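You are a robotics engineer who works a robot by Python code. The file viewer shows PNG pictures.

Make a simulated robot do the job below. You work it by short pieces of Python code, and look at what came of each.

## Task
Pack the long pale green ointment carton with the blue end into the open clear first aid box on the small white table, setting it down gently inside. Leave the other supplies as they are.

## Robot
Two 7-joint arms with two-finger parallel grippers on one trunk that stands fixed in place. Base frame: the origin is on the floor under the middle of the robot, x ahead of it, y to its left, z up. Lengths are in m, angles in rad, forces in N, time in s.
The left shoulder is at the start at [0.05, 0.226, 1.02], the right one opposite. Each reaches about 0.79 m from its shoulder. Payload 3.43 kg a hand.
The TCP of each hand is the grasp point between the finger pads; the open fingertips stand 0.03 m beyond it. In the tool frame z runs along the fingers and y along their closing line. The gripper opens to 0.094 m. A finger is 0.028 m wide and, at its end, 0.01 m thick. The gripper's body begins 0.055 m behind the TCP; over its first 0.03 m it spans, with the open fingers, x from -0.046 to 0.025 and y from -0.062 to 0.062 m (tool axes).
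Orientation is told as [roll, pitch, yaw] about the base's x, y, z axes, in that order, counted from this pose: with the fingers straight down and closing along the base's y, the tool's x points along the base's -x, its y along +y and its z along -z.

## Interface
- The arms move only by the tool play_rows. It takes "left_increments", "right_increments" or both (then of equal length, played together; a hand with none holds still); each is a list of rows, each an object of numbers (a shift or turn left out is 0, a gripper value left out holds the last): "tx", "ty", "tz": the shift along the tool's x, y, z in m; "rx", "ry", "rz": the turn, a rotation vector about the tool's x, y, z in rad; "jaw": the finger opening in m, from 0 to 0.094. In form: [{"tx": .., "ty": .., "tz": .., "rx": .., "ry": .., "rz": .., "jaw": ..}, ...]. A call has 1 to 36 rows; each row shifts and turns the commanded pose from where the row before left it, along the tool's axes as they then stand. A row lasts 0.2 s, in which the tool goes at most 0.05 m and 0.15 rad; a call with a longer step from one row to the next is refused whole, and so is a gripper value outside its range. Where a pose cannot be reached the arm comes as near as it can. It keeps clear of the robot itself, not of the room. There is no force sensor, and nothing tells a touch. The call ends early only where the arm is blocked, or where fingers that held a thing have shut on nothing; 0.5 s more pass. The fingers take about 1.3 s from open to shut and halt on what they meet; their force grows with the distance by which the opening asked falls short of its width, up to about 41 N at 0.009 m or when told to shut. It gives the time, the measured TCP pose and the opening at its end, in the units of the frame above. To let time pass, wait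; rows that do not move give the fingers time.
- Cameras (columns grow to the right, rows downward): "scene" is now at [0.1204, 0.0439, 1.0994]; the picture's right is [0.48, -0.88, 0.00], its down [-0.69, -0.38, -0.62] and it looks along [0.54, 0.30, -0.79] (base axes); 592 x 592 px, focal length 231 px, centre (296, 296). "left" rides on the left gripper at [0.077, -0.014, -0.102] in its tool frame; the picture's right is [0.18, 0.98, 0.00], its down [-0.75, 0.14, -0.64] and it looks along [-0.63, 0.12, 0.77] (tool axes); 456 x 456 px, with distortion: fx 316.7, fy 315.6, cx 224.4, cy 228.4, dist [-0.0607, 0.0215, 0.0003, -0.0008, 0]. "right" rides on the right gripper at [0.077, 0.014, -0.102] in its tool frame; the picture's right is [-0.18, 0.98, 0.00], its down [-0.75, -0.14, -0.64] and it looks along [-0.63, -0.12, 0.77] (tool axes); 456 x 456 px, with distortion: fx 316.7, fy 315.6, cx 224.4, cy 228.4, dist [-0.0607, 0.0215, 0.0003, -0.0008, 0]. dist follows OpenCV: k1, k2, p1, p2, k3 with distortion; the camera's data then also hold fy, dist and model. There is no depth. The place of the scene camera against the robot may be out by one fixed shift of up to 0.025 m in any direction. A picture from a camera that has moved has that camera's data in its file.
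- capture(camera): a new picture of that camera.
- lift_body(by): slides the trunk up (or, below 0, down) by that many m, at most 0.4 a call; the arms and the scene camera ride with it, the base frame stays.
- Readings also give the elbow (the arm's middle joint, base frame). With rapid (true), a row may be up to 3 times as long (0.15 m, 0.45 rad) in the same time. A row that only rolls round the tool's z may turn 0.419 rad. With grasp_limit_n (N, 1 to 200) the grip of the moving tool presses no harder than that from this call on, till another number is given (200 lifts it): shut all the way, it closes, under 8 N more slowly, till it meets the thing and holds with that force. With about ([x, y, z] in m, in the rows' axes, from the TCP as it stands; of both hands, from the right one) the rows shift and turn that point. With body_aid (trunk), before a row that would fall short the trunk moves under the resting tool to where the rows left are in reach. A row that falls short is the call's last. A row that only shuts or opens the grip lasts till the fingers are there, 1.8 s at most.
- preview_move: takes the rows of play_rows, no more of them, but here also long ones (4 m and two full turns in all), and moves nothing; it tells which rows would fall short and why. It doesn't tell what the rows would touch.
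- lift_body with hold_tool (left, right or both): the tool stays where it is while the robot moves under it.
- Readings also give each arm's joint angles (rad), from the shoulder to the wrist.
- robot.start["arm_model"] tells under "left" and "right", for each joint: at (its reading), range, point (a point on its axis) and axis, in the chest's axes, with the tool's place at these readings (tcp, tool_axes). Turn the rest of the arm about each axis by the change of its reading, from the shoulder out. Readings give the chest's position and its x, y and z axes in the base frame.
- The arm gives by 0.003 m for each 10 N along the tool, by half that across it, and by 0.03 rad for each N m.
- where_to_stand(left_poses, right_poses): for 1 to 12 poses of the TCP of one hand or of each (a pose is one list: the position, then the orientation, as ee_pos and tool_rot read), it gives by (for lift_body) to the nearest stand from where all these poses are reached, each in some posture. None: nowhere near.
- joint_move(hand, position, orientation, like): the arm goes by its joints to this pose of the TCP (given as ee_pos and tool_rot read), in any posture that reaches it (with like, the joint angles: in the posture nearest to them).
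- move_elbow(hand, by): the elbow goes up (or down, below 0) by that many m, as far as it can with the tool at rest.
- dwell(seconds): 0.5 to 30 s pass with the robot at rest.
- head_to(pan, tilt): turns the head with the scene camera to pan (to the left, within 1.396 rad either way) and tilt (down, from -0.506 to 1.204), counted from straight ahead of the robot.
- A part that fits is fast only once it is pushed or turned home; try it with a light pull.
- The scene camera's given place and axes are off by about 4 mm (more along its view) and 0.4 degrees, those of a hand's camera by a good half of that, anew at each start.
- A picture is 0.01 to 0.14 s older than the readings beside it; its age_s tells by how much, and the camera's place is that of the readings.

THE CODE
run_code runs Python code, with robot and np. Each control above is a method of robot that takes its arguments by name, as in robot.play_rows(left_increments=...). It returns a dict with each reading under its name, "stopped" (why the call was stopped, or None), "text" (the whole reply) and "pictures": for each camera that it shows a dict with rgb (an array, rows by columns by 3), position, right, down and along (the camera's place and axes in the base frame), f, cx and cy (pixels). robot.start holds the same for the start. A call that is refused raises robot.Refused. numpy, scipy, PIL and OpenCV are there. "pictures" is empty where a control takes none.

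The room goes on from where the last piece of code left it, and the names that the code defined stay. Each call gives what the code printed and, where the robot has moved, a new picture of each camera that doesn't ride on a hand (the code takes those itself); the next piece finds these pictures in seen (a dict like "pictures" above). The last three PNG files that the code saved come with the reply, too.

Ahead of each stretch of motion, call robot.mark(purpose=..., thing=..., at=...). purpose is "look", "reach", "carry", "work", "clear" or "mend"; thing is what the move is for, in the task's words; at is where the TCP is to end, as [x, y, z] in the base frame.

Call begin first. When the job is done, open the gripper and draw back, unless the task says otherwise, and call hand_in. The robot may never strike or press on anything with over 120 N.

Request:
begin()

```text
The code runs in /workdir/runs/start0.
t: 0.0
left_ee_pos: [0.4319, 0.3314, 0.9506]
left_tool_rot: [-0.001, 0.0, 0.001]
left_width: 0.0944
left_joint angles: [-0.532, 2.251, 0.552, 1.758, 2.126, -1.388, 0.497]
left_elbow: [0.1654, 0.4548, 1.1841]
right_ee_pos: [0.47, -0.0565, 0.9476]
right_tool_rot: [0.001, -0.002, -0.003]
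right_width: 0.0941
right_joint angles: [1.634, 0.326, -1.269, 1.484, -1.536, 1.895, -1.969]
right_elbow: [0.3448, -0.3037, 1.0445]
trunk travel left (down, up): [-0.048, 0.219]
chest position: [0.0001, 0.0003, 1.0198]
chest axes: [[1.0, -0.0002, 0.0], [0.0002, 1.0, 0.0], [0.0, 0.0, 1.0]]
head pan, tilt: [0.499, 0.904]
at 0 s; pictures: scene
```

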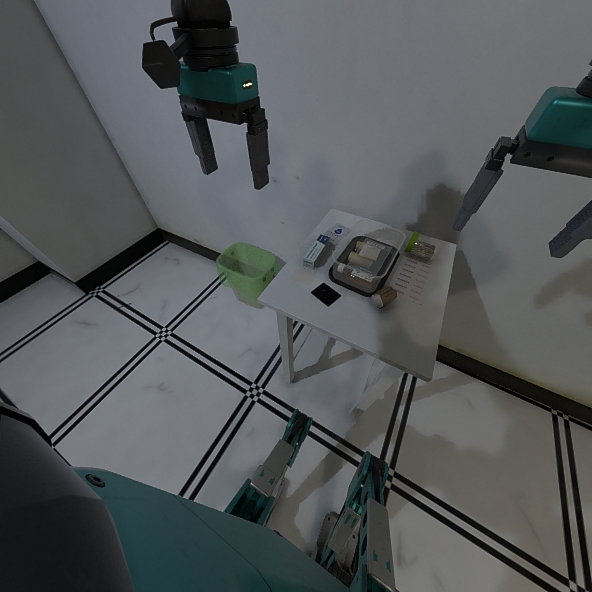

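```python
from PIL import Image
import cv2
print(robot.start.keys())
print(robot.start['arm_model'])
P={}
for c in ['scene','left','right']:
    r=robot.capture(camera=c)
    P[c]=r['pictures'][c]
    print({k:v for k,v in P[c].items() if k!='rgb'})
def save(p,name,box=None,s=2,gam=1.0):
    im=p['rgb']
    im=(255*(im/255.)**gam).astype(np.uint8)
    im=Image.fromarray(im)
    if box: im=im.crop(box)
    im=im.resize((int(im.width*s),int(im.height*s)),Image.BICUBIC); im.save(name)
save(P['scene'],'s.png',(250,190,470,390),5,0.7)
save(P['left'],'l.png',None,2,0.8)
save(P['right'],'r.png',None,2,0.8)
```

```text
dict_keys(['stopped', 'text', 't', 'left_ee_pos', 'left_tool_rot', 'left_width', 'left_joint angles', 'left_elbow', 'right_ee_pos', 'right_tool_rot', 'right_width', 'right_joint angles', 'right_elbow', 'trunk travel left (down, up)', 'chest position', 'chest axes', 'head pan, tilt', 'pictures', 'arm_model'])
{'left': {'at': [-0.5332, 2.252, 0.5517, 1.75824, 2.12494, -1.38806, 0.49742], 'range': [[-1.15192, 2.96706], [-0.40143, 2.56563], [-2.56563, 2.56563], [0.03491, 2.51327], [-2.86234, 2.86234], [-2.00713, 2.00713], [-3.00197, 3.00197]], 'point': [[0.05, 0.1612, 0.0], [0.05, 0.2256, 0.0], [0.0792, 0.2964, 0.0494], [0.166, 0.455, 0.1631], [0.2571, 0.4249, 0.1564], [0.4299, 0.3311, 0.12], [0.4299, 0.3311, 0.065]], 'axis': [[0.0, -1.0, 0.0], [0.8612, 0.0, -0.5082], [-0.3201, -0.7768, -0.5424], [0.1152, 0.5363, -0.8361], [-0.8642, 0.4691, 0.1818], [-0.4771, -0.8789, -0.0001], [0.0, -0.0001, 1.0]], 'slides': [False, False, False, False, False, False, False], 'tcp': [0.4299, 0.3311, -0.07], 'tool_axes': [[-1.0, 0.0, 0.0], [0.0, 1.0, 0.0001], [0.0, 0.0001, -1.0]]}, 'right': {'at': [1.6338, 0.32603, -1.26973, 1.4844, -1.53676, 1.89595, -1.96786], 'range': [[-1.15192, 2.96706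], [-0.40143, 2.56563], [-2.56563, 2.56563], [0.03491, 2.51327], [-2.86234, 2.86234], [-2.00713, 2.00713], [-3.00197, 3.00197]], 'point': [[0.05, -0.1612, 0.0], [0.05, -0.2256, 0.0], [0.1362, -0.2548, 0.0054], [0.343, -0.3048, 0.0244], [0.3958, -0.2306, 0.0551], [0.4692, -0.0559, 0.1189], [0.4692, -0.0559, 0.0639]], 'axis': [[0.0, -1.0, 0.0], [0.063, 0.0, -0.998], [0.9454, -0.3203, 0.0596], [-0.1549, -0.281, 0.9471], [0.3671, 0.8737, 0.3193], [-0.9219, 0.3874, 0.0001], [-0.0001, -0.0001, -1.0]], 'slides': [False, False, False, False, False, False, False], 'tcp': [0.4692, -0.0559, -0.0711], 'tool_axes': [[-1.0, 0.0007, 0.0001], [0.0007, 1.0, -0.0001], [-0.0001, -0.0001, -1.0]]}}
{'position': array([0.1204, 0.0439, 1.0994]), 'right': array([ 0.479 , -0.8778,  0.    ]), 'down': array([-0.6899, -0.3764, -0.6184]), 'along': array([ 0.5428,  0.2962, -0.7859]), 'f': 231.0, 'cx': 296.0, 'cy': 296.0, 'age_s': 0.085}
{'position': array([0.3519, 0.3165, 1.0521]), 'right': array([-0.1832,  0.983 ,  0.0013]), 'down': array([0.7548, 0.1399, 0.6408]), 'along': array([ 0.6299,  0.1184, -0.7677]), 'f': 316.7, 'cx': 224.4, 'cy': 228.4, 'fy': 315.6, 'dist': array([-0.0607,  0.0215,  0.0003, -0.0008,  0.    ]), 'model': 'radial', 'age_s': 0.064}
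{'position': array([ 0.3914, -0.0411,  1.0519]), 'right': array([ 1.859e-01,  9.825e-01, -8.000e-04]), 'down': array([ 0.7532, -0.142 ,  0.6422]), 'along': array([ 0.6309, -0.12  , -0.7666]), 'f': 316.7, 'cx': 224.4, 'cy': 228.4, 'fy': 315.6, 'dist': array([-0.0607,  0.0215,  0.0003, -0.0008,  0.    ]), 'model': 'radial', 'age_s': 0.078}
at 0 s; pictures: s.png, l.png, r.png
```

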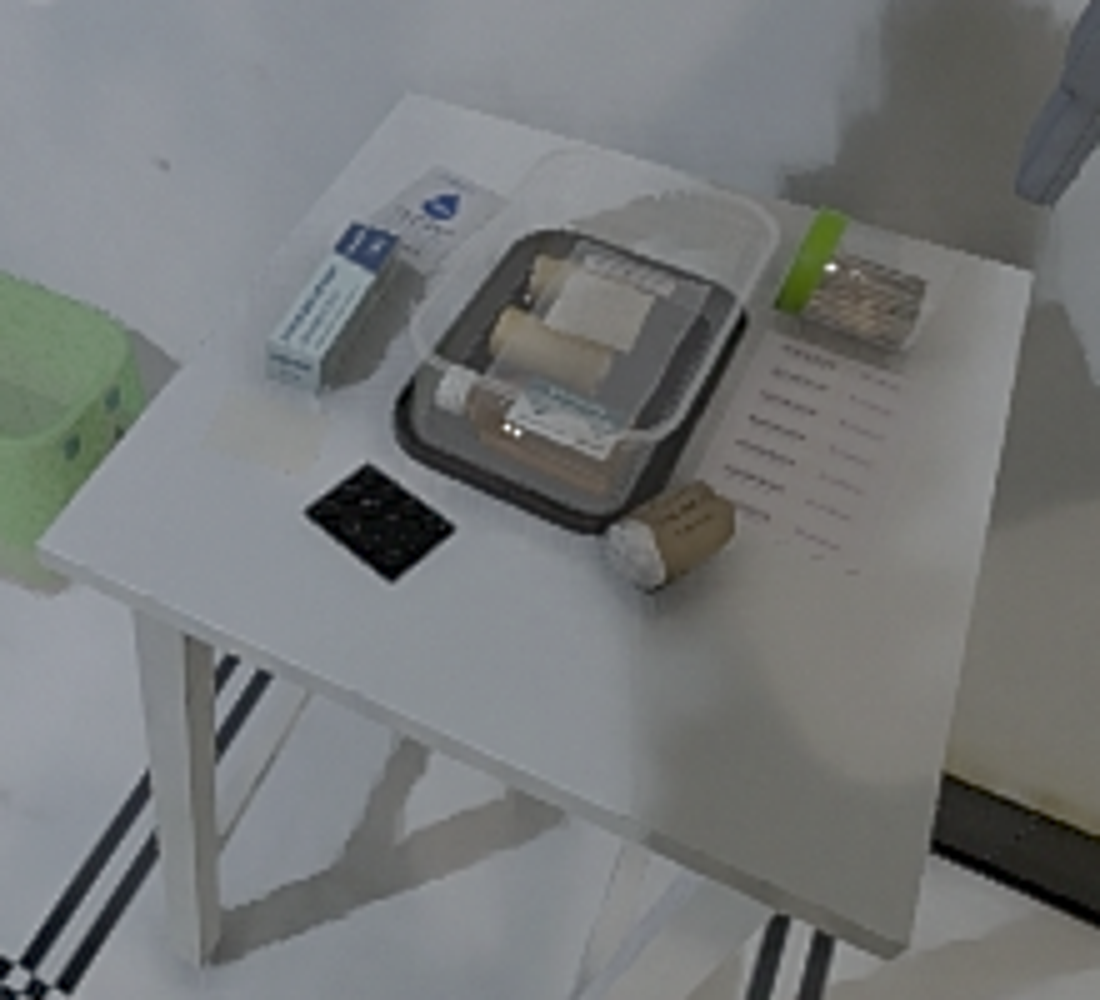

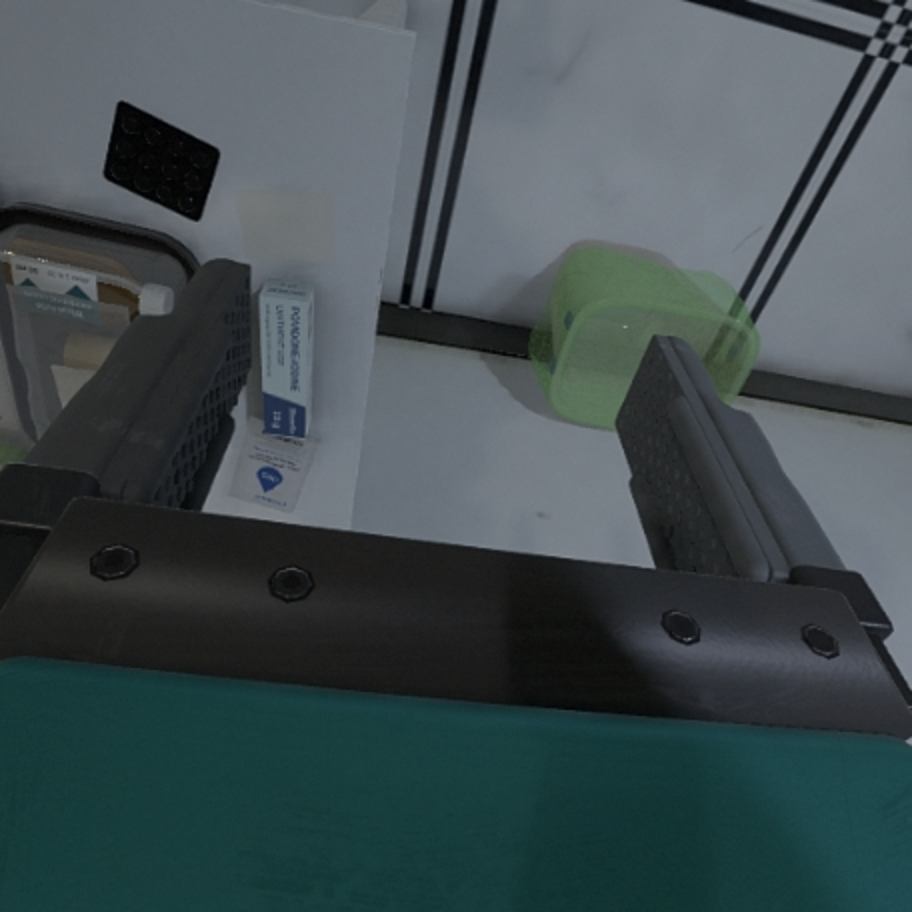

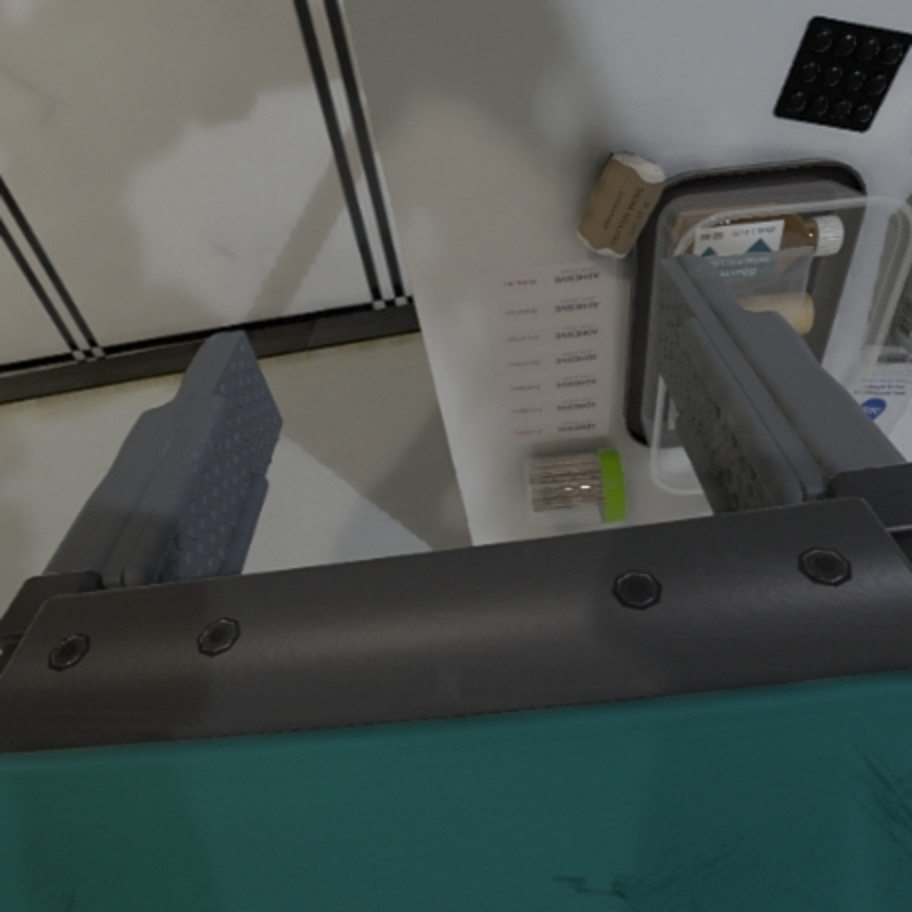

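```python
from PIL import ImageDraw
def ray(p,u,v):
    fy=p.get('fy',p['f'])
    K=np.array([[p['f'],0,p['cx']],[0,fy,p['cy']],[0,0,1]])
    d=np.array(p.get('dist',np.zeros(5)),float)
    x,y=cv2.undistortPoints(np.array([[[u,v]]],float),K,d)[0,0]
    r=x*np.array(p['right'])+y*np.array(p['down'])+np.array(p['along'])
    return np.array(p['position']),r/np.linalg.norm(r)
def proj(p,X):
    X=np.atleast_2d(X)-np.array(p['position'])
    R=np.array([p['right'],p['down'],p['along']])
    Y=X@R.T
    fy=p.get('fy',p['f'])
    K=np.array([[p['f'],0,p['cx']],[0,fy,p['cy']],[0,0,1]])
    d=np.array(p.get('dist',np.zeros(5)),float)
    return cv2.projectPoints(Y,np.zeros(3),np.zeros(3),K,d)[0][:,0]
def tri(*obs):
    A=np.zeros((3,3));b=np.zeros(3);rs=[]
    for p,u,v in obs:
        o,d=ray(p,u,v);M=np.eye(3)-np.outer(d,d);A+=M;b+=M@o;rs.append((o,M))
    X=np.linalg.solve(A,b)
    return X.round(4),[round(float(np.linalg.norm(M@(X-o))),4) for o,M in rs]
def onz(p,u,v,z):
    o,d=ray(p,u,v);return (o+d*(z-o[2])/d[2]).round(4)
def zoom(p,name,box,s,gam=0.75,step=10,pts=None,gain=1.0):
    im=(255*np.clip(gain*p['rgb']/255.,0,1)**gam).astype(np.uint8)
    im=Image.fromarray(im).crop(box)
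    im=im.resize((im.width*s,im.height*s),Image.BICUBIC)
    d=ImageDraw.Draw(im)
    for u in range((box[0]//step+1)*step,box[2],step):
        x=(u-box[0]+.5)*s; d.line([x,0,x,8],fill='yellow'); d.text((x-8,9),str(u),fill='yellow')
    for v in range((box[1]//step+1)*step,box[3],step):
        y=(v-box[1]+.5)*s; d.line([0,y,8,y],fill='yellow'); d.text((10,y-5),str(v),fill='yellow')
    if pts is not None:
        for u,v in pts:
            x=(u-box[0]+.5)*s;y=(v-box[1]+.5)*s
            d.ellipse([x-2,y-2,x+2,y+2],fill='red')
    im.save(name)
zoom(P['scene'],'s.png',(290,210,420,320),8,gain=1.3)
zoom(P['left'],'l.png',(0,30,220,270),4,gain=1.3)
zoom(P['right'],'r.png',(256,0,456,270),4,gain=1.3)
```

```text
at 0 s; pictures: s.png, l.png, r.png
```

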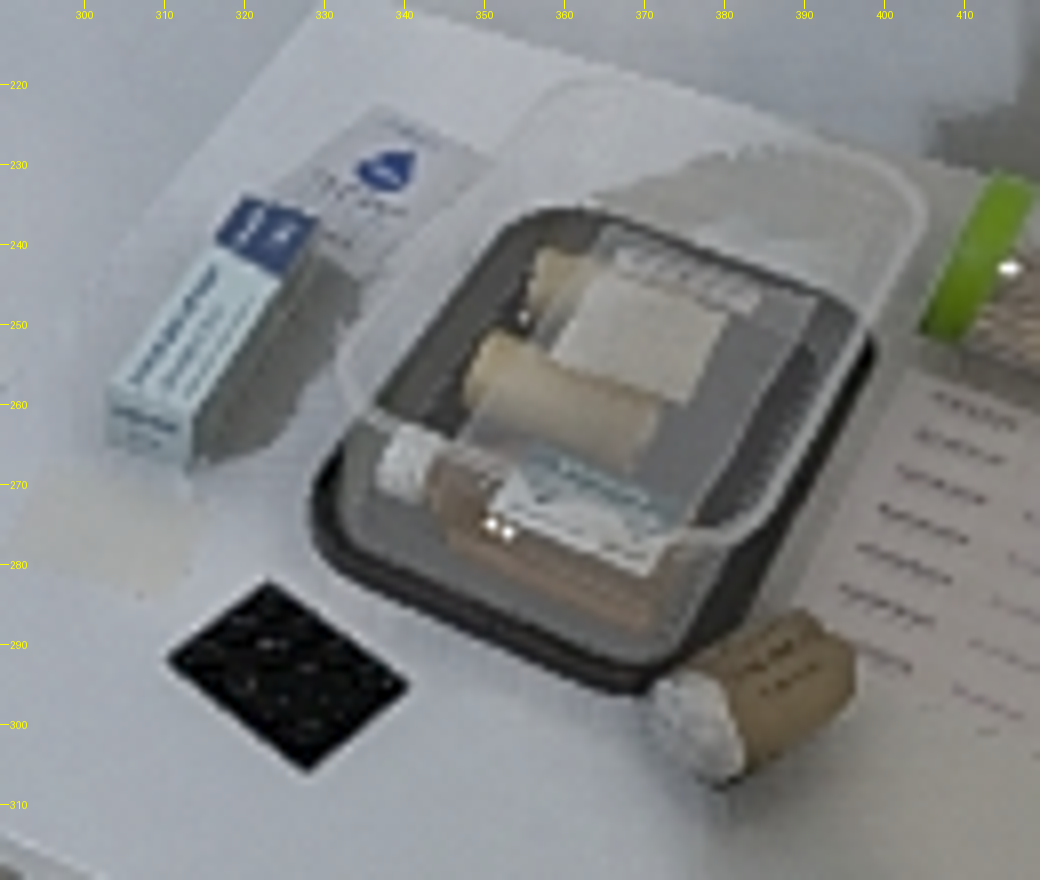

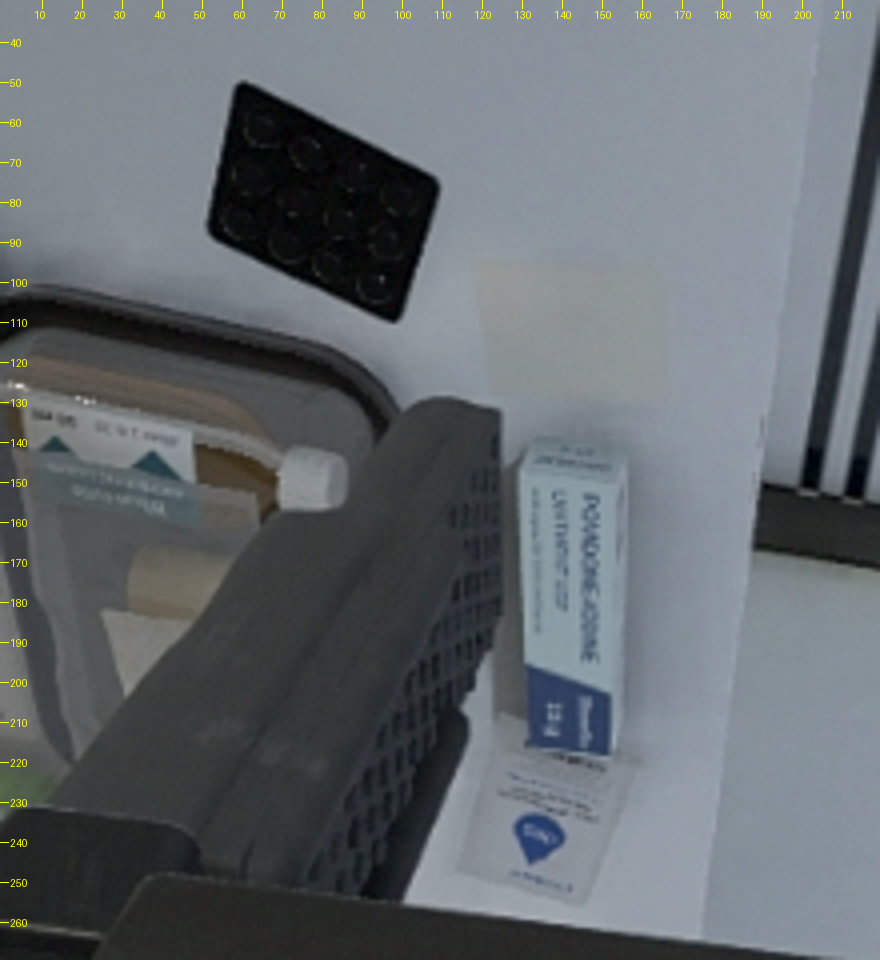

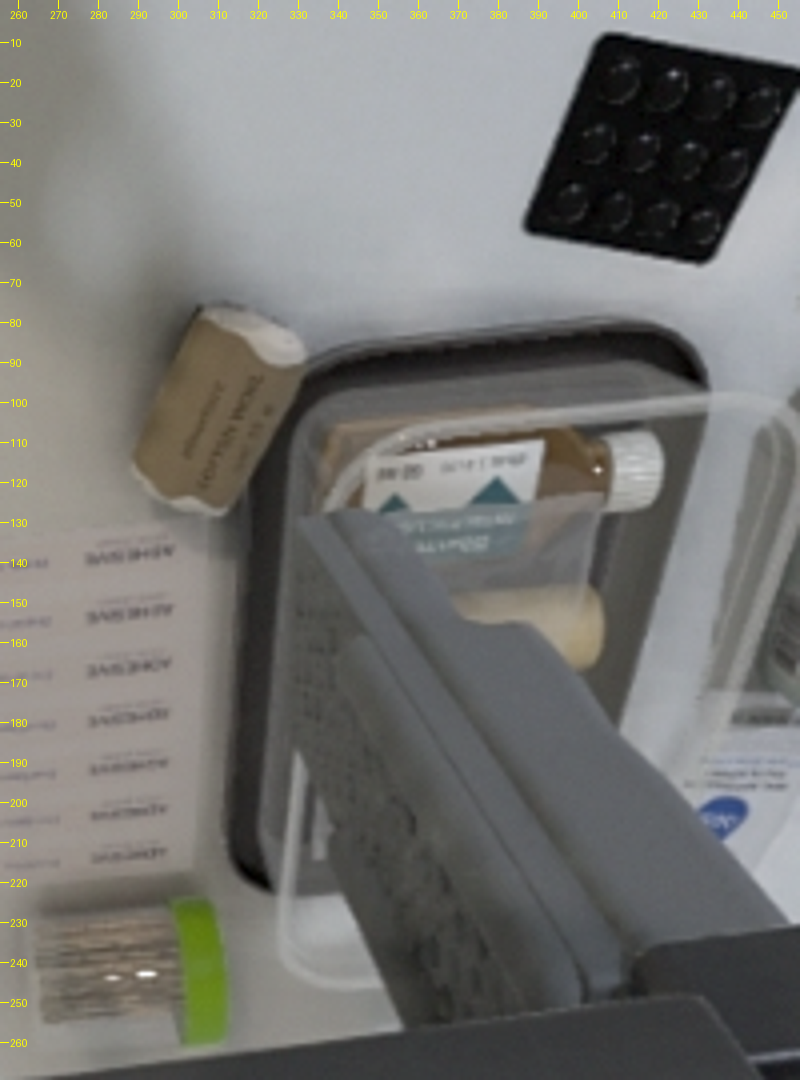

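```python
S,L,R_=P['scene'],P['left'],P['right']
print('LR')
print(tri((L,59,49.3),(R_,405.8,7)),tri((L,50.8,88),(R_,385.8,57.3)),tri((L,99.3,110.8),(R_,433.3,66.3)))
print('drop',tri((L,134,238),(R_,436,204)))
print('cap',tri((L,77.5,149),(R_,414,117)))
print('SL')
print(tri((L,59,49.3),(S,328,306.3)),tri((L,50.8,88),(S,340.8,295.1)),tri((L,99.3,110.8),(S,323.1,282)),tri((L,110,74.5),(S,310.1,291.9)))
print('drop',tri((L,134,238),(S,337.8,231)))
print('corner',tri((L,207.5,16),(S,257.5,298.5)))
print('carton far-left top',tri((L,152,217.5),(S,320,233.8)))
print('carton far-right top',tri((L,131.5,216),(S,329.5,236.3)))
print('carton near-left top',tri((L,153.5,149),(S,303,257.5)))
print('carton near-right top',tri((L,129.5,147.5),(S,313.3,261)))
```

```text
LR
(array([0.4533, 0.1438, 0.6506]), [0.0005, 0.0005]) (array([0.4999, 0.1281, 0.6508]), [0.0011, 0.0011]) (array([0.5192, 0.1857, 0.6504]), [0.0014, 0.0014])
drop (array([0.7281, 0.232 , 0.6552]), [0.0015, 0.0015])
cap (array([0.5678, 0.1615, 0.6725]), [0.0024, 0.0024])
SL
(array([0.4574, 0.1348, 0.6275]), [0.0014, 0.0014]) (array([0.5049, 0.1196, 0.6298]), [0.0017, 0.0017]) (array([0.5257, 0.1794, 0.6279]), [0.0015, 0.0015]) (array([0.4765, 0.195 , 0.6283]), [0.0009, 0.0009])
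drop (array([0.7439, 0.2281, 0.6361]), [0.0, 0.0])
corner (array([0.3934, 0.3058, 0.6253]), [0.0006, 0.0006])
carton far-left top (array([0.6721, 0.2611, 0.6603]), [0.0, 0.0])
carton far-right top (array([0.6731, 0.2298, 0.6621]), [0.0003, 0.0003])
carton near-left top (array([0.5545, 0.2582, 0.6589]), [0.0003, 0.0003])
carton near-right top (array([0.5573, 0.2267, 0.6583]), [0.0013, 0.0013])
at 0 s; pictures: none, as the robot has not moved
```

```python
from scipy.optimize import least_squares
from scipy.spatial.transform import Rotation as Rot
tracks=[{'L':(59,49.3),'R':(405.8,7),'S':(328,306.3)},
{'L':(50.8,88),'R':(385.8,57.3),'S':(340.8,295.1)},
{'L':(99.3,110.8),'R':(433.3,66.3),'S':(323.1,282)},
{'L':(110,74.5),'S':(310.1,291.9)},
{'L':(134,238),'R':(436,204),'S':(337.8,231)},
{'L':(77.5,149),'R':(414,117),'S':(340.2,267)},
{'L':(152,217.5),'S':(320,233.8)},
{'L':(131.5,216),'S':(329.5,236.3)},
{'L':(153.5,149),'S':(303,257.5)},
{'L':(129.5,147.5),'S':(313.3,261)},
{'L':(207.5,16),'S':(257.5,298.5)},
{'R':(306,242),'S':(411.5,241.5)},
{'R':(310,102),'S':(384.5,296)},
]
def adj(p,x):
    q=dict(p);Rm=Rot.from_rotvec(x[3:6]).as_matrix()
    q['position']=p['position']+x[:3]
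    for k in ['right','down','along']: q[k]=Rm@p[k]
    return q
cams={'S':S,'L':L,'R':R_}
X0=[tri(*[(cams[k],*uv) for k,uv in t.items()])[0] for t in tracks]
def f(x):
    c={k:adj(cams[k],x[6*i:6*i+6]) for i,k in enumerate('SLR')}
    r=[x[0:3]/0.015,x[3:6]/0.007,x[6:9]/0.0025,x[9:12]/0.005,x[12:15]/0.0025,x[15:18]/0.005]
    for j,t in enumerate(tracks):
        for k,uv in t.items(): r.append((proj(c[k],x[18+3*j:21+3*j])[0]-uv)/(0.7 if j<11 else 2))
    return np.concatenate(r)
s=least_squares(f,np.r_[np.zeros(18),np.ravel(X0)])
print(s.x[:18].reshape(3,6).round(4),s.cost);print(s.x[18:].reshape(-1,3).round(4))
S2,L2,R2=[adj(cams[k],s.x[6*i:6*i+6]) for i,k in enumerate('SLR')]
sadj=s.x[:6].copy()
# rim
for z in [0.70,0.71,0.72,0.73,0.74]:
    print(z,'near rim S',onz(S2,347.5,265.5,z),onz(S2,376,276.5,z),' R',onz(R2,360,107,z),onz(R2,430,100,z),' L',onz(L2,10,127,z),onz(L2,60,140,z))
    print('   left rim S',onz(S2,334,248.5,z),onz(S2,354,224,z),' R',onz(R2,455,123,z),onz(R2,438,168,z))
    print('   right rim S',onz(S2,387,269,z),onz(S2,403,240,z),' R',onz(R2,329,190,z),onz(R2,326,232,z))
    print('   far rim S',onz(S2,368,220,z),onz(S2,398,230,z),' R',onz(R2,345,245.5,z))
```

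```text
[[ 0.0133  0.0104  0.0011 -0.001   0.002   0.0024]
 [ 0.0002  0.0002  0.0015 -0.0001 -0.0016 -0.0013]
 [-0.0005 -0.0005 -0.0015 -0.0015  0.0003  0.0008]] 4.305844214496355
[[0.4533 0.1427 0.6495]
 [0.5    0.1271 0.65  ]
 [0.5195 0.1848 0.6491]
 [0.4724 0.1998 0.6488]
 [0.7283 0.2312 0.6551]
 [0.5681 0.1605 0.6719]
 [0.6592 0.2631 0.6791]
 [0.6602 0.233  0.681 ]
 [0.5467 0.2603 0.6778]
 [0.5498 0.2299 0.6775]
 [0.3928 0.3059 0.6457]
 [0.7382 0.0208 0.6895]
 [0.5288 0.0339 0.6724]]
0.7 near rim S [0.553  0.1401 0.7   ] [0.5507 0.068  0.7   ]  R [0.5339 0.0835 0.7   ] [0.5389 0.16   0.7   ]  L [0.5356 0.0957 0.7   ] [0.5426 0.1523 0.7   ]
   left rim S [0.5956 0.194  0.7   ] [0.7236 0.1853 0.7   ]  R [0.5713 0.1949 0.7   ] [0.6301 0.189  0.7   ]
   right rim S [0.5877 0.0519 0.7   ] [0.7182 0.0433 0.7   ]  R [0.6393 0.0511 0.7   ] [0.7133 0.0484 0.7   ]
   far rim S [0.7626 0.1558 0.7   ] [0.7565 0.066  0.7   ]  R [0.7464 0.0778 0.7   ]
0.71 near rim S [0.5425 0.138  0.71  ] [0.5403 0.0676 0.71  ]  R [0.5298 0.0799 0.71  ] [0.5347 0.1543 0.71  ]  L [0.5304 0.1019 0.71  ] [0.5372 0.157  0.71  ]
   left rim S [0.584  0.1905 0.71  ] [0.7089 0.182  0.71  ]  R [0.5662 0.1882 0.71  ] [0.6233 0.1824 0.71  ]
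   right rim S [0.5764 0.0519 0.71  ] [0.7036 0.0436 0.71  ]  R [0.6323 0.0485 0.71  ] [0.7041 0.0459 0.71  ]
   far rim S [0.7469 0.1532 0.71  ] [0.7409 0.0657 0.71  ]  R [0.7363 0.0744 0.71  ]
0.72 near rim S [0.5321 0.1358 0.72  ] [0.5299 0.0673 0.72  ]  R [0.5257 0.0763 0.72  ] [0.5304 0.1485 0.72  ]  L [0.5252 0.1082 0.72  ] [0.5318 0.1616 0.72  ]
   left rim S [0.5725 0.187  0.72  ] [0.6942 0.1787 0.72  ]  R [0.561  0.1814 0.72  ] [0.6165 0.1758 0.72  ]
   right rim S [0.5651 0.052  0.72  ] [0.689  0.0438 0.72  ]  R [0.6252 0.0458 0.72  ] [0.6949 0.0433 0.72  ]
   far rim S [0.7312 0.1507 0.72  ] [0.7254 0.0654 0.72  ]  R [0.7261 0.071  0.72  ]
0.73 near rim S [0.5216 0.1337 0.73  ] [0.5195 0.0669 0.73  ]  R [0.5216 0.0728 0.73  ] [0.5262 0.1428 0.73  ]  L [0.52   0.1144 0.73  ] [0.5264 0.1663 0.73  ]
   left rim S [0.561  0.1835 0.73  ] [0.6794 0.1755 0.73  ]  R [0.5559 0.1747 0.73  ] [0.6097 0.1692 0.73  ]
   right rim S [0.5537 0.052  0.73  ] [0.6744 0.0441 0.73  ]  R [0.6181 0.0432 0.73  ] [0.6857 0.0407 0.73  ]
   far rim S [0.7155 0.1482 0.73  ] [0.7098 0.0651 0.73  ]  R [0.716  0.0676 0.73  ]
0.74 near rim S [0.5111 0.1316 0.74  ] [0.509  0.0666 0.74  ]  R [0.5175 0.0692 0.74  ] [0.522 0.137 0.74 ]  L [0.5148 0.1207 0.74  ] [0.521  0.1709 0.74  ]
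   left rim S [0.5494 0.18   0.74  ] [0.6647 0.1722 0.74  ]  R [0.5507 0.1679 0.74  ] [0.6028 0.1627 0.74  ]
   right rim S [0.5424 0.0521 0.74  ] [0.6598 0.0444 0.74  ]  R [0.611  0.0405 0.74  ] [0.6765 0.0382 0.74  ]
   far rim S [0.6998 0.1456 0.74  ] [0.6943 0.0648 0.74  ]  R [0.7058 0.0642 0.74  ]
at 0 s; pictures: none, as the robot has not moved
```

```python
def avg(cam,n=6):
    ps=[robot.capture(camera=cam)['pictures'][cam] for _ in range(n)]
    p=dict(ps[-1]);p['rgb']=np.mean([q['rgb'].astype(float) for q in ps],0);return p
Sa=adj(avg('scene',6),sadj)
def ortho(p,z,xr=(0.50,0.78),yr=(0.0,0.29),res=0.0005,gain=1.3):
    xs=np.arange(xr[1],xr[0],-res);ys=np.arange(yr[1],yr[0],-res)
    Y,X=np.meshgrid(ys,xs)
    uv=proj(p,np.c_[X.ravel(),Y.ravel(),np.full(X.size,z)]).reshape(*X.shape,2).astype(np.float32)
    im=cv2.remap(p['rgb'].astype(np.float32),uv[...,0],uv[...,1],cv2.INTER_CUBIC)
    im=Image.fromarray((255*np.clip(gain*im/255,0,1)**0.8).astype(np.uint8));d=ImageDraw.Draw(im)
    for x in np.arange(np.ceil(xr[0]/.02)*.02,xr[1],.02):
        v=(xr[1]-x)/res;d.line([0,v,8,v],fill='yellow');d.text((10,v-5),'%.2f'%x,fill='yellow')
    for y in np.arange(np.ceil(yr[0]/.02)*.02,yr[1],.02):
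        u=(yr[1]-y)/res;d.line([u,0,u,8],fill='yellow');d.text((u-10,9),'%.2f'%y,fill='yellow')
    return im
def hcat(ims,name):
    o=Image.new('RGB',(sum(i.width for i in ims),max(i.height for i in ims)));x=0
    for i in ims:o.paste(i,(x,0));x+=i.width
    o.save(name)
hcat([ortho(p,0.688,yr=(0.02,0.22),res=0.0004) for p in (Sa,L2,R2)],'o.png')
zoom(Sa,'s.png',(322,212,412,302),11,gain=1.5,gam=1.0)
print(robot.where_to_stand(left_poses=[[0.604,0.246,0.682,0,0,0.03],[0.604,0.246,0.79,0,0,0.03],[0.635,0.11,0.79,0,0,0],[0.635,0.11,0.71,0,0,0]]))
```

```text
{'stopped': None, 'text': 'by: None', 'by': None, 'pictures': {}}
at 0 s; pictures: scene, o.png, s.png
```

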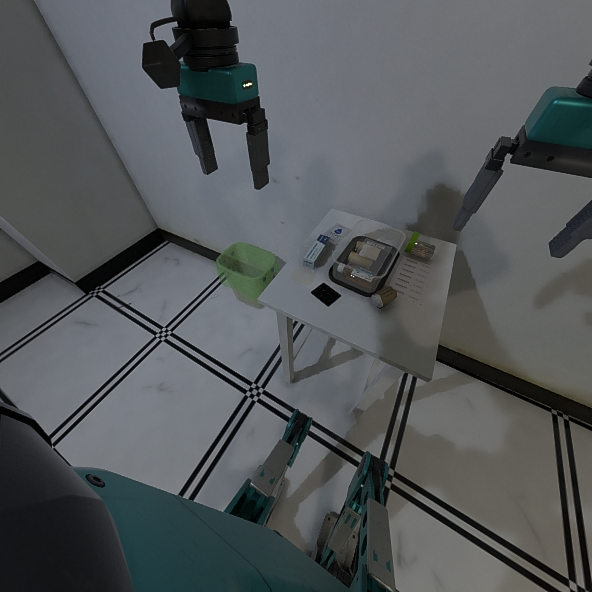

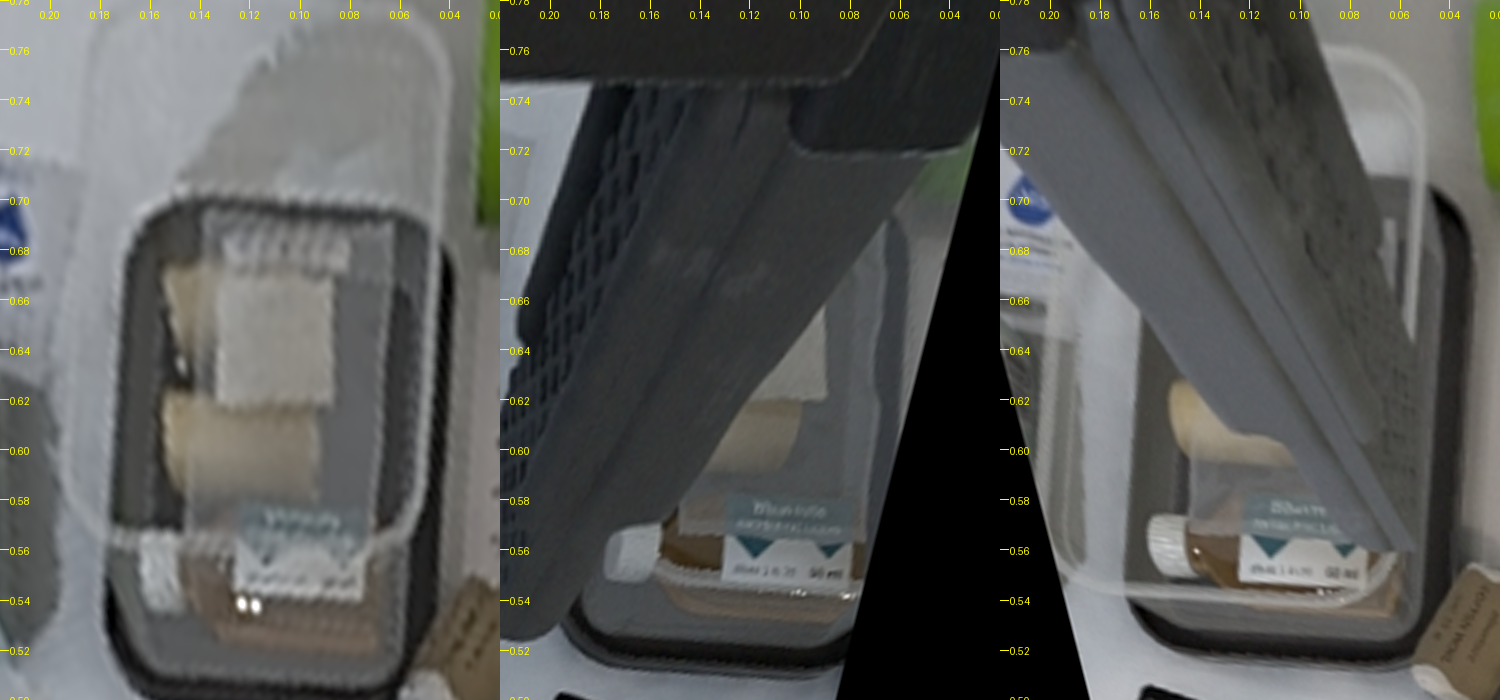

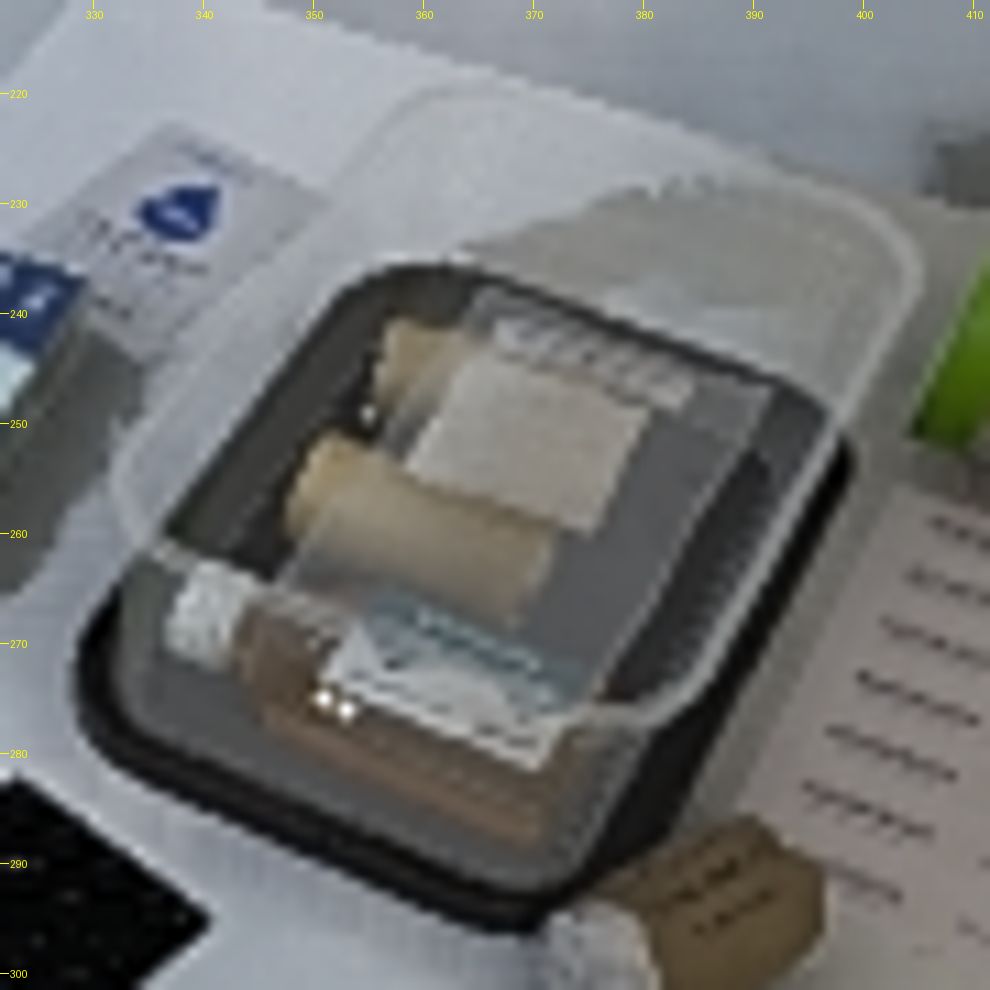

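```python
R0=np.diag([-1.,1,-1])
def Rm(rpy): return Rot.from_euler('xyz',rpy).as_matrix()@R0
def rows_from(p0,Ra,poses,jaws=None):
    rows=[];p=np.array(p0,float);Rc=Ra
    for i,(q,Rq) in enumerate(poses):
        t=Rc.T@(q-p);w=Rot.from_matrix(Rc.T@Rq).as_rotvec()
        r=dict(zip(['tx','ty','tz','rx','ry','rz'],map(float,np.r_[t,w])))
        if jaws is not None and jaws[i] is not None: r['jaw']=float(jaws[i])
        rows.append(r);p=np.array(q,float);Rc=Rq
    return rows
def ease(n):
    t=np.arange(1,n+1)/n;return t*t*(3-2*t)
def bez(C,s):
    C=[np.array(c,float) for c in C]
    while len(C)>1:C=[a*(1-s)+b*s for a,b in zip(C,C[1:])]
    return C[0]
def path(C,Ra,Rb,n):
    w=Rot.from_matrix(Ra.T@Rb).as_rotvec()
    return [(bez(C,s),Ra@Rot.from_rotvec(w*s).as_matrix()) for s in ease(n)]
th=-0.25
print(robot.where_to_stand(left_poses=[[0.604,0.246,0.686,0,th,0.03],[0.604,0.246,0.79,0,th,0.03],[0.63,0.11,0.79,0,th,-0.05],[0.635,0.11,0.715,0,th,-0.05]])['text'])
st=robot.start
p0=np.array(st['left_ee_pos']);Ra=Rm(st['left_tool_rot'])
Rg=Rm([0,th,0.025]);G=np.array([0.604,0.2465,0.687]);pre=G-0.115*Rg[:,2]
n=11
rows=rows_from(p0,Ra,path([p0,pre-0.07*Rg[:,2]+[-0.02,0.012,0],pre],Ra,Rg,n),[None]*3+[0.058]*(n-3))
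print(pre);print(robot.preview_move(left_increments=rows)['text'])
Rp=Rm([0,th,-0.05])
full=rows+rows_from(pre,Rg,[(G,Rg),(G+[0,0,0.105],Rg),(np.array([0.63,0.113,0.79]),Rp),(np.array([0.63,0.113,0.72]),Rp)])
print(robot.preview_move(left_increments=full)['text'])
```

```text
by: 0.0
[0.57555744 0.24578879 0.79842493]
left hand would fall short: row 11 (row 11: joint 1, 2 at its end (1 is at the shoulder); short by 0.004 m and 0.0 rad; another posture of the arm reaches the last pose; with body_aid the robot looks for a place from which the rows are in reach)
left hand would fall short: row 11, 12, 13, 14, 15 (row 11: joint 1, 2 at its end (1 is at the shoulder); short by 0.004 m and 0.0 rad; another posture of the arm reaches the last pose; with body_aid the robot looks for a place from which the rows are in reach)
at 0 s; pictures: scene
```

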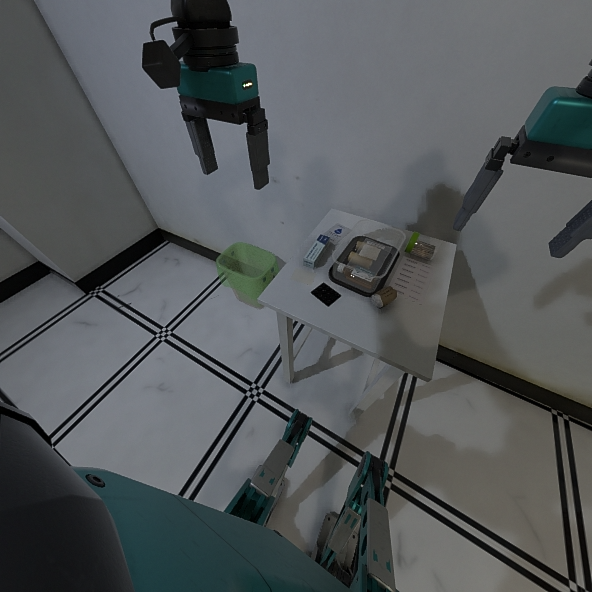

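```python
M=robot.start['arm_model']['left'];rng_=np.array(M['range']);chest=np.array([0,0,1.02])
def fk(q,M=M):
    Rr=np.eye(3);t=np.zeros(3);pts=[]
    for i in range(7):
        a=np.array(M['axis'][i]);a=a/np.linalg.norm(a);p=np.array(M['point'][i])
        pts.append(Rr@p+t+chest)
        Ri=Rot.from_rotvec(a*(q[i]-M['at'][i])).as_matrix()
        t=t+Rr@(p-Ri@p);Rr=Rr@Ri
    return Rr@np.array(M['tcp'])+t+chest,Rr@np.array(M['tool_axes']).T,np.array(pts)
def ik(p,Rt,q0,w=1e-3):
    def f(q):
        a,b,_=fk(q);return np.r_[a-p,0.3*Rot.from_matrix(b@Rt.T).as_rotvec(),w*(q-q0)]
    s=least_squares(f,np.clip(q0,rng_[:,0]+.01,rng_[:,1]-.01),bounds=(rng_[:,0],rng_[:,1]));return s.x,np.linalg.norm(s.fun[:6])
q0=np.array(M['at']);rs=np.random.RandomState(0);sol=[]
for i in range(60):
    q,e=ik(pre,Rg,rs.uniform(rng_[:,0],rng_[:,1]) if i else q0)
    if e<1e-3: sol.append(q)
sol.sort(key=lambda q:np.linalg.norm(q-q0))
np.set_printoptions(suppress=True,linewidth=160)
for q in sol[:40]:
    q1,e1=ik(G,Rg,q);q2,e2=ik(np.array([0.63,0.113,0.72]),Rp,q1)
    mg=min(np.min(np.minimum(x-rng_[:,0],rng_[:,1]-x)) for x in (q,q1,q2))
    print(q.round(2),'d%.2f'%np.linalg.norm(q-q0),'elb',fk(q)[2][3].round(2),'e %.3f %.3f'%(e1,e2),'dq %.2f %.2f'%(np.linalg.norm(q1-q),np.linalg.norm(q2-q1)),'mg %.2f'%mg)
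```

```text
[ 0.96  0.52 -0.66  1.41  0.78 -1.76  0.5 ] d2.96 elb [0.28 0.36 0.88] e 0.000 0.000 dq 0.47 0.43 mg 0.25
[ 0.93  0.48 -0.59  1.41  0.72 -1.79  0.46] d2.97 elb [0.28 0.36 0.87] e 0.000 0.000 dq 0.47 0.43 mg 0.22
[ 0.92  0.46 -0.56  1.41  0.69 -1.8   0.45] d2.98 elb [0.28 0.35 0.87] e 0.000 0.000 dq 0.47 0.43 mg 0.21
[ 0.9   0.44 -0.52  1.41  0.65 -1.82  0.42] d2.99 elb [0.28 0.35 0.86] e 0.000 0.000 dq 0.47 0.43 mg 0.19
[ 1.17  0.67 -1.05  1.41  1.06 -1.57  0.64] d3.04 elb [0.28 0.4  0.93] e 0.000 0.000 dq 0.46 0.43 mg 0.44
[ 0.83  0.27 -0.27  1.41  0.39 -1.91  0.25] d3.15 elb [0.28 0.3  0.84] e 0.000 0.000 dq 0.47 0.42 mg 0.09
[ 1.3   0.71 -1.27  1.41  1.19 -1.46  0.69] d3.18 elb [0.29 0.41 0.96] e 0.000 0.000 dq 0.46 0.43 mg 0.54
[ 1.3   0.71 -1.27  1.41  1.19 -1.46  0.69] d3.18 elb [0.29 0.41 0.96] e 0.000 0.000 dq 0.46 0.43 mg 0.54
[ 1.34  0.72 -1.34  1.41  1.23 -1.43  0.7 ] d3.23 elb [0.29 0.41 0.97] e 0.000 0.000 dq 0.46 0.43 mg 0.57
[ 0.8   0.14 -0.1   1.41  0.17 -1.95  0.11] d3.33 elb [0.28 0.26 0.82] e 0.000 0.000 dq 0.48 0.41 mg 0.05
[ 0.8   0.05 -0.    1.41  0.05 -1.96  0.02] d3.45 elb [0.28 0.24 0.82] e 0.000 0.000 dq 0.48 0.40 mg 0.04
[ 0.83 -0.17  0.28  1.41 -0.32 -1.93 -0.24] d3.84 elb [0.28 0.18 0.83] e 0.000 0.000 dq 0.48 0.39 mg 0.08
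[ 0.86 -0.25  0.39  1.41 -0.45 -1.9  -0.32] d3.99 elb [0.29 0.16 0.84] e 0.000 0.000 dq 0.47 0.39 mg 0.03
[ 0.87 -0.28  0.42  1.41 -0.49 -1.88 -0.35] d4.04 elb [0.29 0.15 0.84] e 0.000 0.000 dq 0.47 0.39 mg 0.01
[ 1.94  0.59 -2.32  1.41  1.81 -0.93  0.73] d4.19 elb [0.3  0.38 1.1 ] e 0.000 0.000 dq 0.48 0.42 mg 0.25
[ 0.94 -0.4   0.62  1.41 -0.69 -1.8  -0.47] d4.29 elb [0.29 0.12 0.87] e 0.000 0.000 dq 0.47 0.47 mg 0.00
[ 2.06  0.47 -2.57  1.41  2.05 -0.78  0.65] d4.49 elb [0.3  0.35 1.13] e 0.000 0.000 dq 0.48 0.42 mg 0.00
[ 0.94 -0.4   0.62  1.41  2.45  1.8   2.67] d4.93 elb [0.29 0.12 0.87] e 0.000 0.009 dq 0.47 0.42 mg 0.00
[ 0.94 -0.4   0.62  1.41  2.45  1.8   2.67] d4.93 elb [0.29 0.12 0.87] e 0.000 0.009 dq 0.47 0.42 mg 0.00
[ 0.94 -0.4   0.61  1.41  2.45  1.8   2.67] d4.93 elb [0.29 0.12 0.87] e 0.000 0.009 dq 0.47 0.42 mg 0.00
[ 0.82 -0.15  0.24  1.41  2.86  1.94  2.93] d5.03 elb [0.28 0.19 0.83] e 0.000 0.009 dq 0.48 0.49 mg 0.00
[ 0.82 -0.15  0.24  1.41  2.86  1.94  2.93] d5.03 elb [0.28 0.19 0.83] e 0.000 0.009 dq 0.48 0.49 mg 0.00
[ 2.04 -0.4   2.53  1.41  1.1   0.78  2.46] d5.22 elb [0.31 0.12 1.13] e 0.000 0.014 dq 0.47 0.71 mg 0.00
[ 2.04 -0.4   2.53  1.41  1.1   0.78  2.46] d5.22 elb [0.31 0.12 1.13] e 0.000 0.014 dq 0.47 0.71 mg 0.00
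[ 2.04 -0.4   2.53  1.41  1.1   0.78  2.46] d5.22 elb [0.31 0.12 1.13] e 0.000 0.014 dq 0.47 0.71 mg 0.00
[ 2.04 -0.4   2.53  1.41  1.1   0.78  2.46] d5.22 elb [0.31 0.12 1.13] e 0.000 0.014 dq 0.47 0.71 mg 0.00
[ 2.04 -0.4   2.53  1.41  1.1   0.78  2.46] d5.22 elb [0.31 0.12 1.13] e 0.000 0.014 dq 0.47 0.71 mg 0.00
[ 2.04 -0.4   2.53  1.41  1.1   0.78  2.46] d5.22 elb [0.31 0.12 1.13] e 0.000 0.014 dq 0.47 0.71 mg 0.00
[ 2.06 -0.38  2.57  1.41  1.06  0.76  2.47] d5.24 elb [0.31 0.12 1.14] e 0.000 0.014 dq 0.47 0.69 mg 0.00
[ 2.06 -0.38  2.57  1.41  1.05  0.76  2.47] d5.24 elb [0.31 0.12 1.14] e 0.000 0.014 dq 0.47 0.69 mg 0.00
[ 2.06 -0.38  2.57  1.41  1.05  0.76  2.47] d5.24 elb [0.31 0.12 1.14] e 0.000 0.014 dq 0.47 0.69 mg 0.00
[ 2.06 -0.38  2.57  1.41  1.05  0.76  2.47] d5.24 elb [0.31 0.12 1.14] e 0.000 0.014 dq 0.47 0.69 mg 0.00
[ 2.06 -0.38  2.57  1.41  1.05  0.76  2.47] d5.24 elb [0.31 0.12 1.14] e 0.000 0.014 dq 0.47 0.69 mg 0.00
[ 2.04 -0.4   2.53  1.41 -2.04 -0.78 -0.69] d6.07 elb [0.31 0.12 1.13] e 0.000 0.014 dq 0.47 0.71 mg 0.00
[ 1.6   0.73 -1.74  1.41 -1.7   1.24 -2.39] d6.49 elb [0.29 0.41 1.02] e 0.000 0.000 dq 0.46 0.42 mg 0.51
[ 1.62  0.72 -1.78  1.41 -1.68  1.22 -2.39] d6.49 elb [0.29 0.41 1.03] e 0.000 0.000 dq 0.47 0.42 mg 0.51
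[ 1.74  0.7  -1.96  1.41 -1.57  1.13 -2.39] d6.50 elb [0.29 0.41 1.05] e 0.000 0.000 dq 0.47 0.42 mg 0.52
[ 1.28  0.71 -1.24  1.41 -1.97  1.48 -2.46] d6.54 elb [0.28 0.41 0.96] e 0.000 0.000 dq 0.46 0.43 mg 0.43
[ 1.92  0.61 -2.28  1.41 -1.36  0.95 -2.41] d6.55 elb [0.3  0.39 1.1 ] e 0.000 0.000 dq 0.48 0.42 mg 0.28
[ 2.06  0.47 -2.57  1.41 -1.09  0.78 -2.49] d6.61 elb [0.3  0.35 1.13] e 0.000 0.000 dq 0.48 0.42 mg 0.00
at 0 s; pictures: none, as the robot has not moved
```

```python
for like in ([1.3,0.71,-1.27,1.41,1.19,-1.46,0.69],[1.1,0.63,-0.93,1.41,0.98,-1.63,0.6],[1.6,0.73,-1.74,1.41,1.44,-1.24,0.75]):
    ql,e=ik(pre,Rg,np.array(like));print(ql.round(2))
    for s in np.linspace(0,1,9):
        a,b,pts=fk(q0+(ql-q0)*s);print('  ',a.round(3),b[:,2].round(2),pts[3].round(2),pts[5].round(2))
print('wall',onz(S2,165,241,0),onz(S2,437,361,0),'table far',onz(S2,332,209,0.648),onz(S2,456,244,0.648))
```

```text
[ 1.3   0.71 -1.27  1.41  1.19 -1.46  0.69]
   [0.43  0.331 0.95 ] [ 0.  0. -1.] [0.17 0.46 1.18] [0.43 0.33 1.14]
   [0.418 0.426 0.952] [ 0.1  -0.01 -1.  ] [0.11 0.49 1.16] [0.4  0.43 1.14]
   [0.399 0.49  0.923] [ 0.15 -0.04 -0.99] [0.08 0.52 1.11] [0.37 0.5  1.11]
   [0.391 0.514 0.873] [ 0.17 -0.11 -0.98] [0.07 0.53 1.05] [0.36 0.53 1.06]
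   [0.406 0.5   0.818] [ 0.16 -0.17 -0.97] [0.08 0.53 1.  ] [0.37 0.53 1.  ]
   [0.44  0.455 0.775] [ 0.15 -0.22 -0.96] [0.12 0.51 0.95] [0.41 0.5  0.96]
   [0.486 0.389 0.757] [ 0.13 -0.21 -0.97] [0.17 0.49 0.93] [0.46 0.43 0.94]
   [0.533 0.315 0.765] [ 0.16 -0.13 -0.98] [0.23 0.45 0.93] [0.5  0.34 0.95]
   [0.576 0.246 0.798] [ 0.25  0.01 -0.97] [0.29 0.41 0.96] [0.53 0.24 0.98]
[ 1.1   0.63 -0.93  1.41  0.98 -1.63  0.6 ]
   [0.43  0.331 0.95 ] [ 0.  0. -1.] [0.17 0.46 1.18] [0.43 0.33 1.14]
   [0.42  0.425 0.953] [ 0.1   0.01 -1.  ] [0.11 0.49 1.15] [0.4  0.42 1.14]
   [0.401 0.49  0.927] [ 0.14 -0.01 -0.99] [0.08 0.52 1.1 ] [0.37 0.49 1.12]
   [0.392 0.52  0.879] [ 0.16 -0.06 -0.99] [0.07 0.53 1.04] [0.36 0.53 1.07]
   [0.404 0.513 0.824] [ 0.16 -0.11 -0.98] [0.08 0.53 0.98] [0.37 0.53 1.01]
   [0.436 0.473 0.78 ] [ 0.14 -0.15 -0.98] [0.12 0.51 0.93] [0.41 0.5  0.97]
   [0.482 0.409 0.758] [ 0.13 -0.15 -0.98] [0.17 0.48 0.9 ] [0.46 0.44 0.94]
   [0.531 0.33  0.764] [ 0.16 -0.1  -0.98] [0.23 0.44 0.9 ] [0.5  0.35 0.95]
   [0.576 0.246 0.798] [ 0.25  0.01 -0.97] [0.28 0.39 0.91] [0.53 0.24 0.98]
[ 1.6   0.73 -1.74  1.41  1.44 -1.24  0.75]
   [0.43  0.331 0.95 ] [ 0.  0. -1.] [0.17 0.46 1.18] [0.43 0.33 1.14]
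   [0.415 0.429 0.949] [ 0.1  -0.03 -0.99] [0.11 0.49 1.16] [0.4  0.43 1.14]
   [0.395 0.489 0.914] [ 0.16 -0.1  -0.98] [0.07 0.52 1.11] [0.36 0.51 1.1 ]
   [0.391 0.504 0.857] [ 0.19 -0.19 -0.96] [0.06 0.53 1.05] [0.36 0.54 1.04]
   [0.411 0.476 0.8  ] [ 0.18 -0.28 -0.94] [0.08 0.53 1.  ] [0.38 0.53 0.98]
   [0.449 0.417 0.762] [ 0.15 -0.33 -0.93] [0.13 0.51 0.96] [0.42 0.48 0.94]
   [0.493 0.348 0.75 ] [ 0.13 -0.31 -0.94] [0.19 0.49 0.95] [0.47 0.41 0.93]
   [0.535 0.286 0.763] [ 0.15 -0.19 -0.97] [0.25 0.45 0.98] [0.51 0.32 0.95]
   [0.576 0.246 0.798] [ 0.25  0.01 -0.97] [0.29 0.41 1.02] [0.53 0.24 0.98]
wall [0.8762 1.5734 0.    ] [ 0.8668 -0.3408  0.    ] table far [0.8475 0.3011 0.648 ] [ 0.8518 -0.1029  0.648 ]
at 0 s; pictures: none, as the robot has not moved
```

```python
robot.mark(purpose="reach",thing="pale green ointment carton with the blue end",at=[float(x) for x in G])
r=robot.joint_move(hand='left',position=[float(x) for x in pre],orientation=[0,th,0.025],like=[1.3,0.71,-1.27,1.41,1.19,-1.46,0.69])
print(r['text'])
L1=avg('left',3)
print({k:v for k,v in L1.items() if k!='rgb'})
zoom(L1,'l.png',(0,0,456,456),2,step=50)
zoom(L1,'l2.png',(0,0,280,280),4,gain=1.2)
```

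```text
t: 4.0
left_ee_pos: [0.5758, 0.2445, 0.7974]
left_tool_rot: [-0.005, -0.249, 0.027]
left_width: 0.0944
left_joint angles: [1.264, 0.702, -1.21, 1.414, 1.161, -1.491, 0.679]
left_elbow: [0.2871, 0.4089, 0.9546]
right_ee_pos: [0.47, -0.0565, 0.9476]
right_tool_rot: [0.001, -0.002, -0.001]
right_width: 0.0941
right_joint angles: [1.634, 0.326, -1.269, 1.485, -1.538, 1.895, -1.967]
right_elbow: [0.3448, -0.3037, 1.0445]
trunk travel left (down, up): [-0.048, 0.219]
chest position: [0.0001, 0.0003, 1.0198]
chest axes: [[1.0, 0.0, 0.0], [0.0, 1.0, 0.0], [0.0, 0.0, 1.0]]
head pan, tilt: [0.499, 0.904]
{'position': array([0.4757, 0.2278, 0.8777]), 'right': array([-0.2048,  0.9775, -0.0491]), 'down': array([0.5675, 0.1594, 0.8078]), 'along': array([ 0.7976,  0.1376, -0.5874]), 'f': 316.7, 'cx': 224.4, 'cy': 228.4, 'fy': 315.6, 'dist': array([-0.0607,  0.0215,  0.0003, -0.0008,  0.    ]), 'model': 'radial', 'age_s': 0.071}
at 4 s; pictures: scene, l.png, l2.png
```

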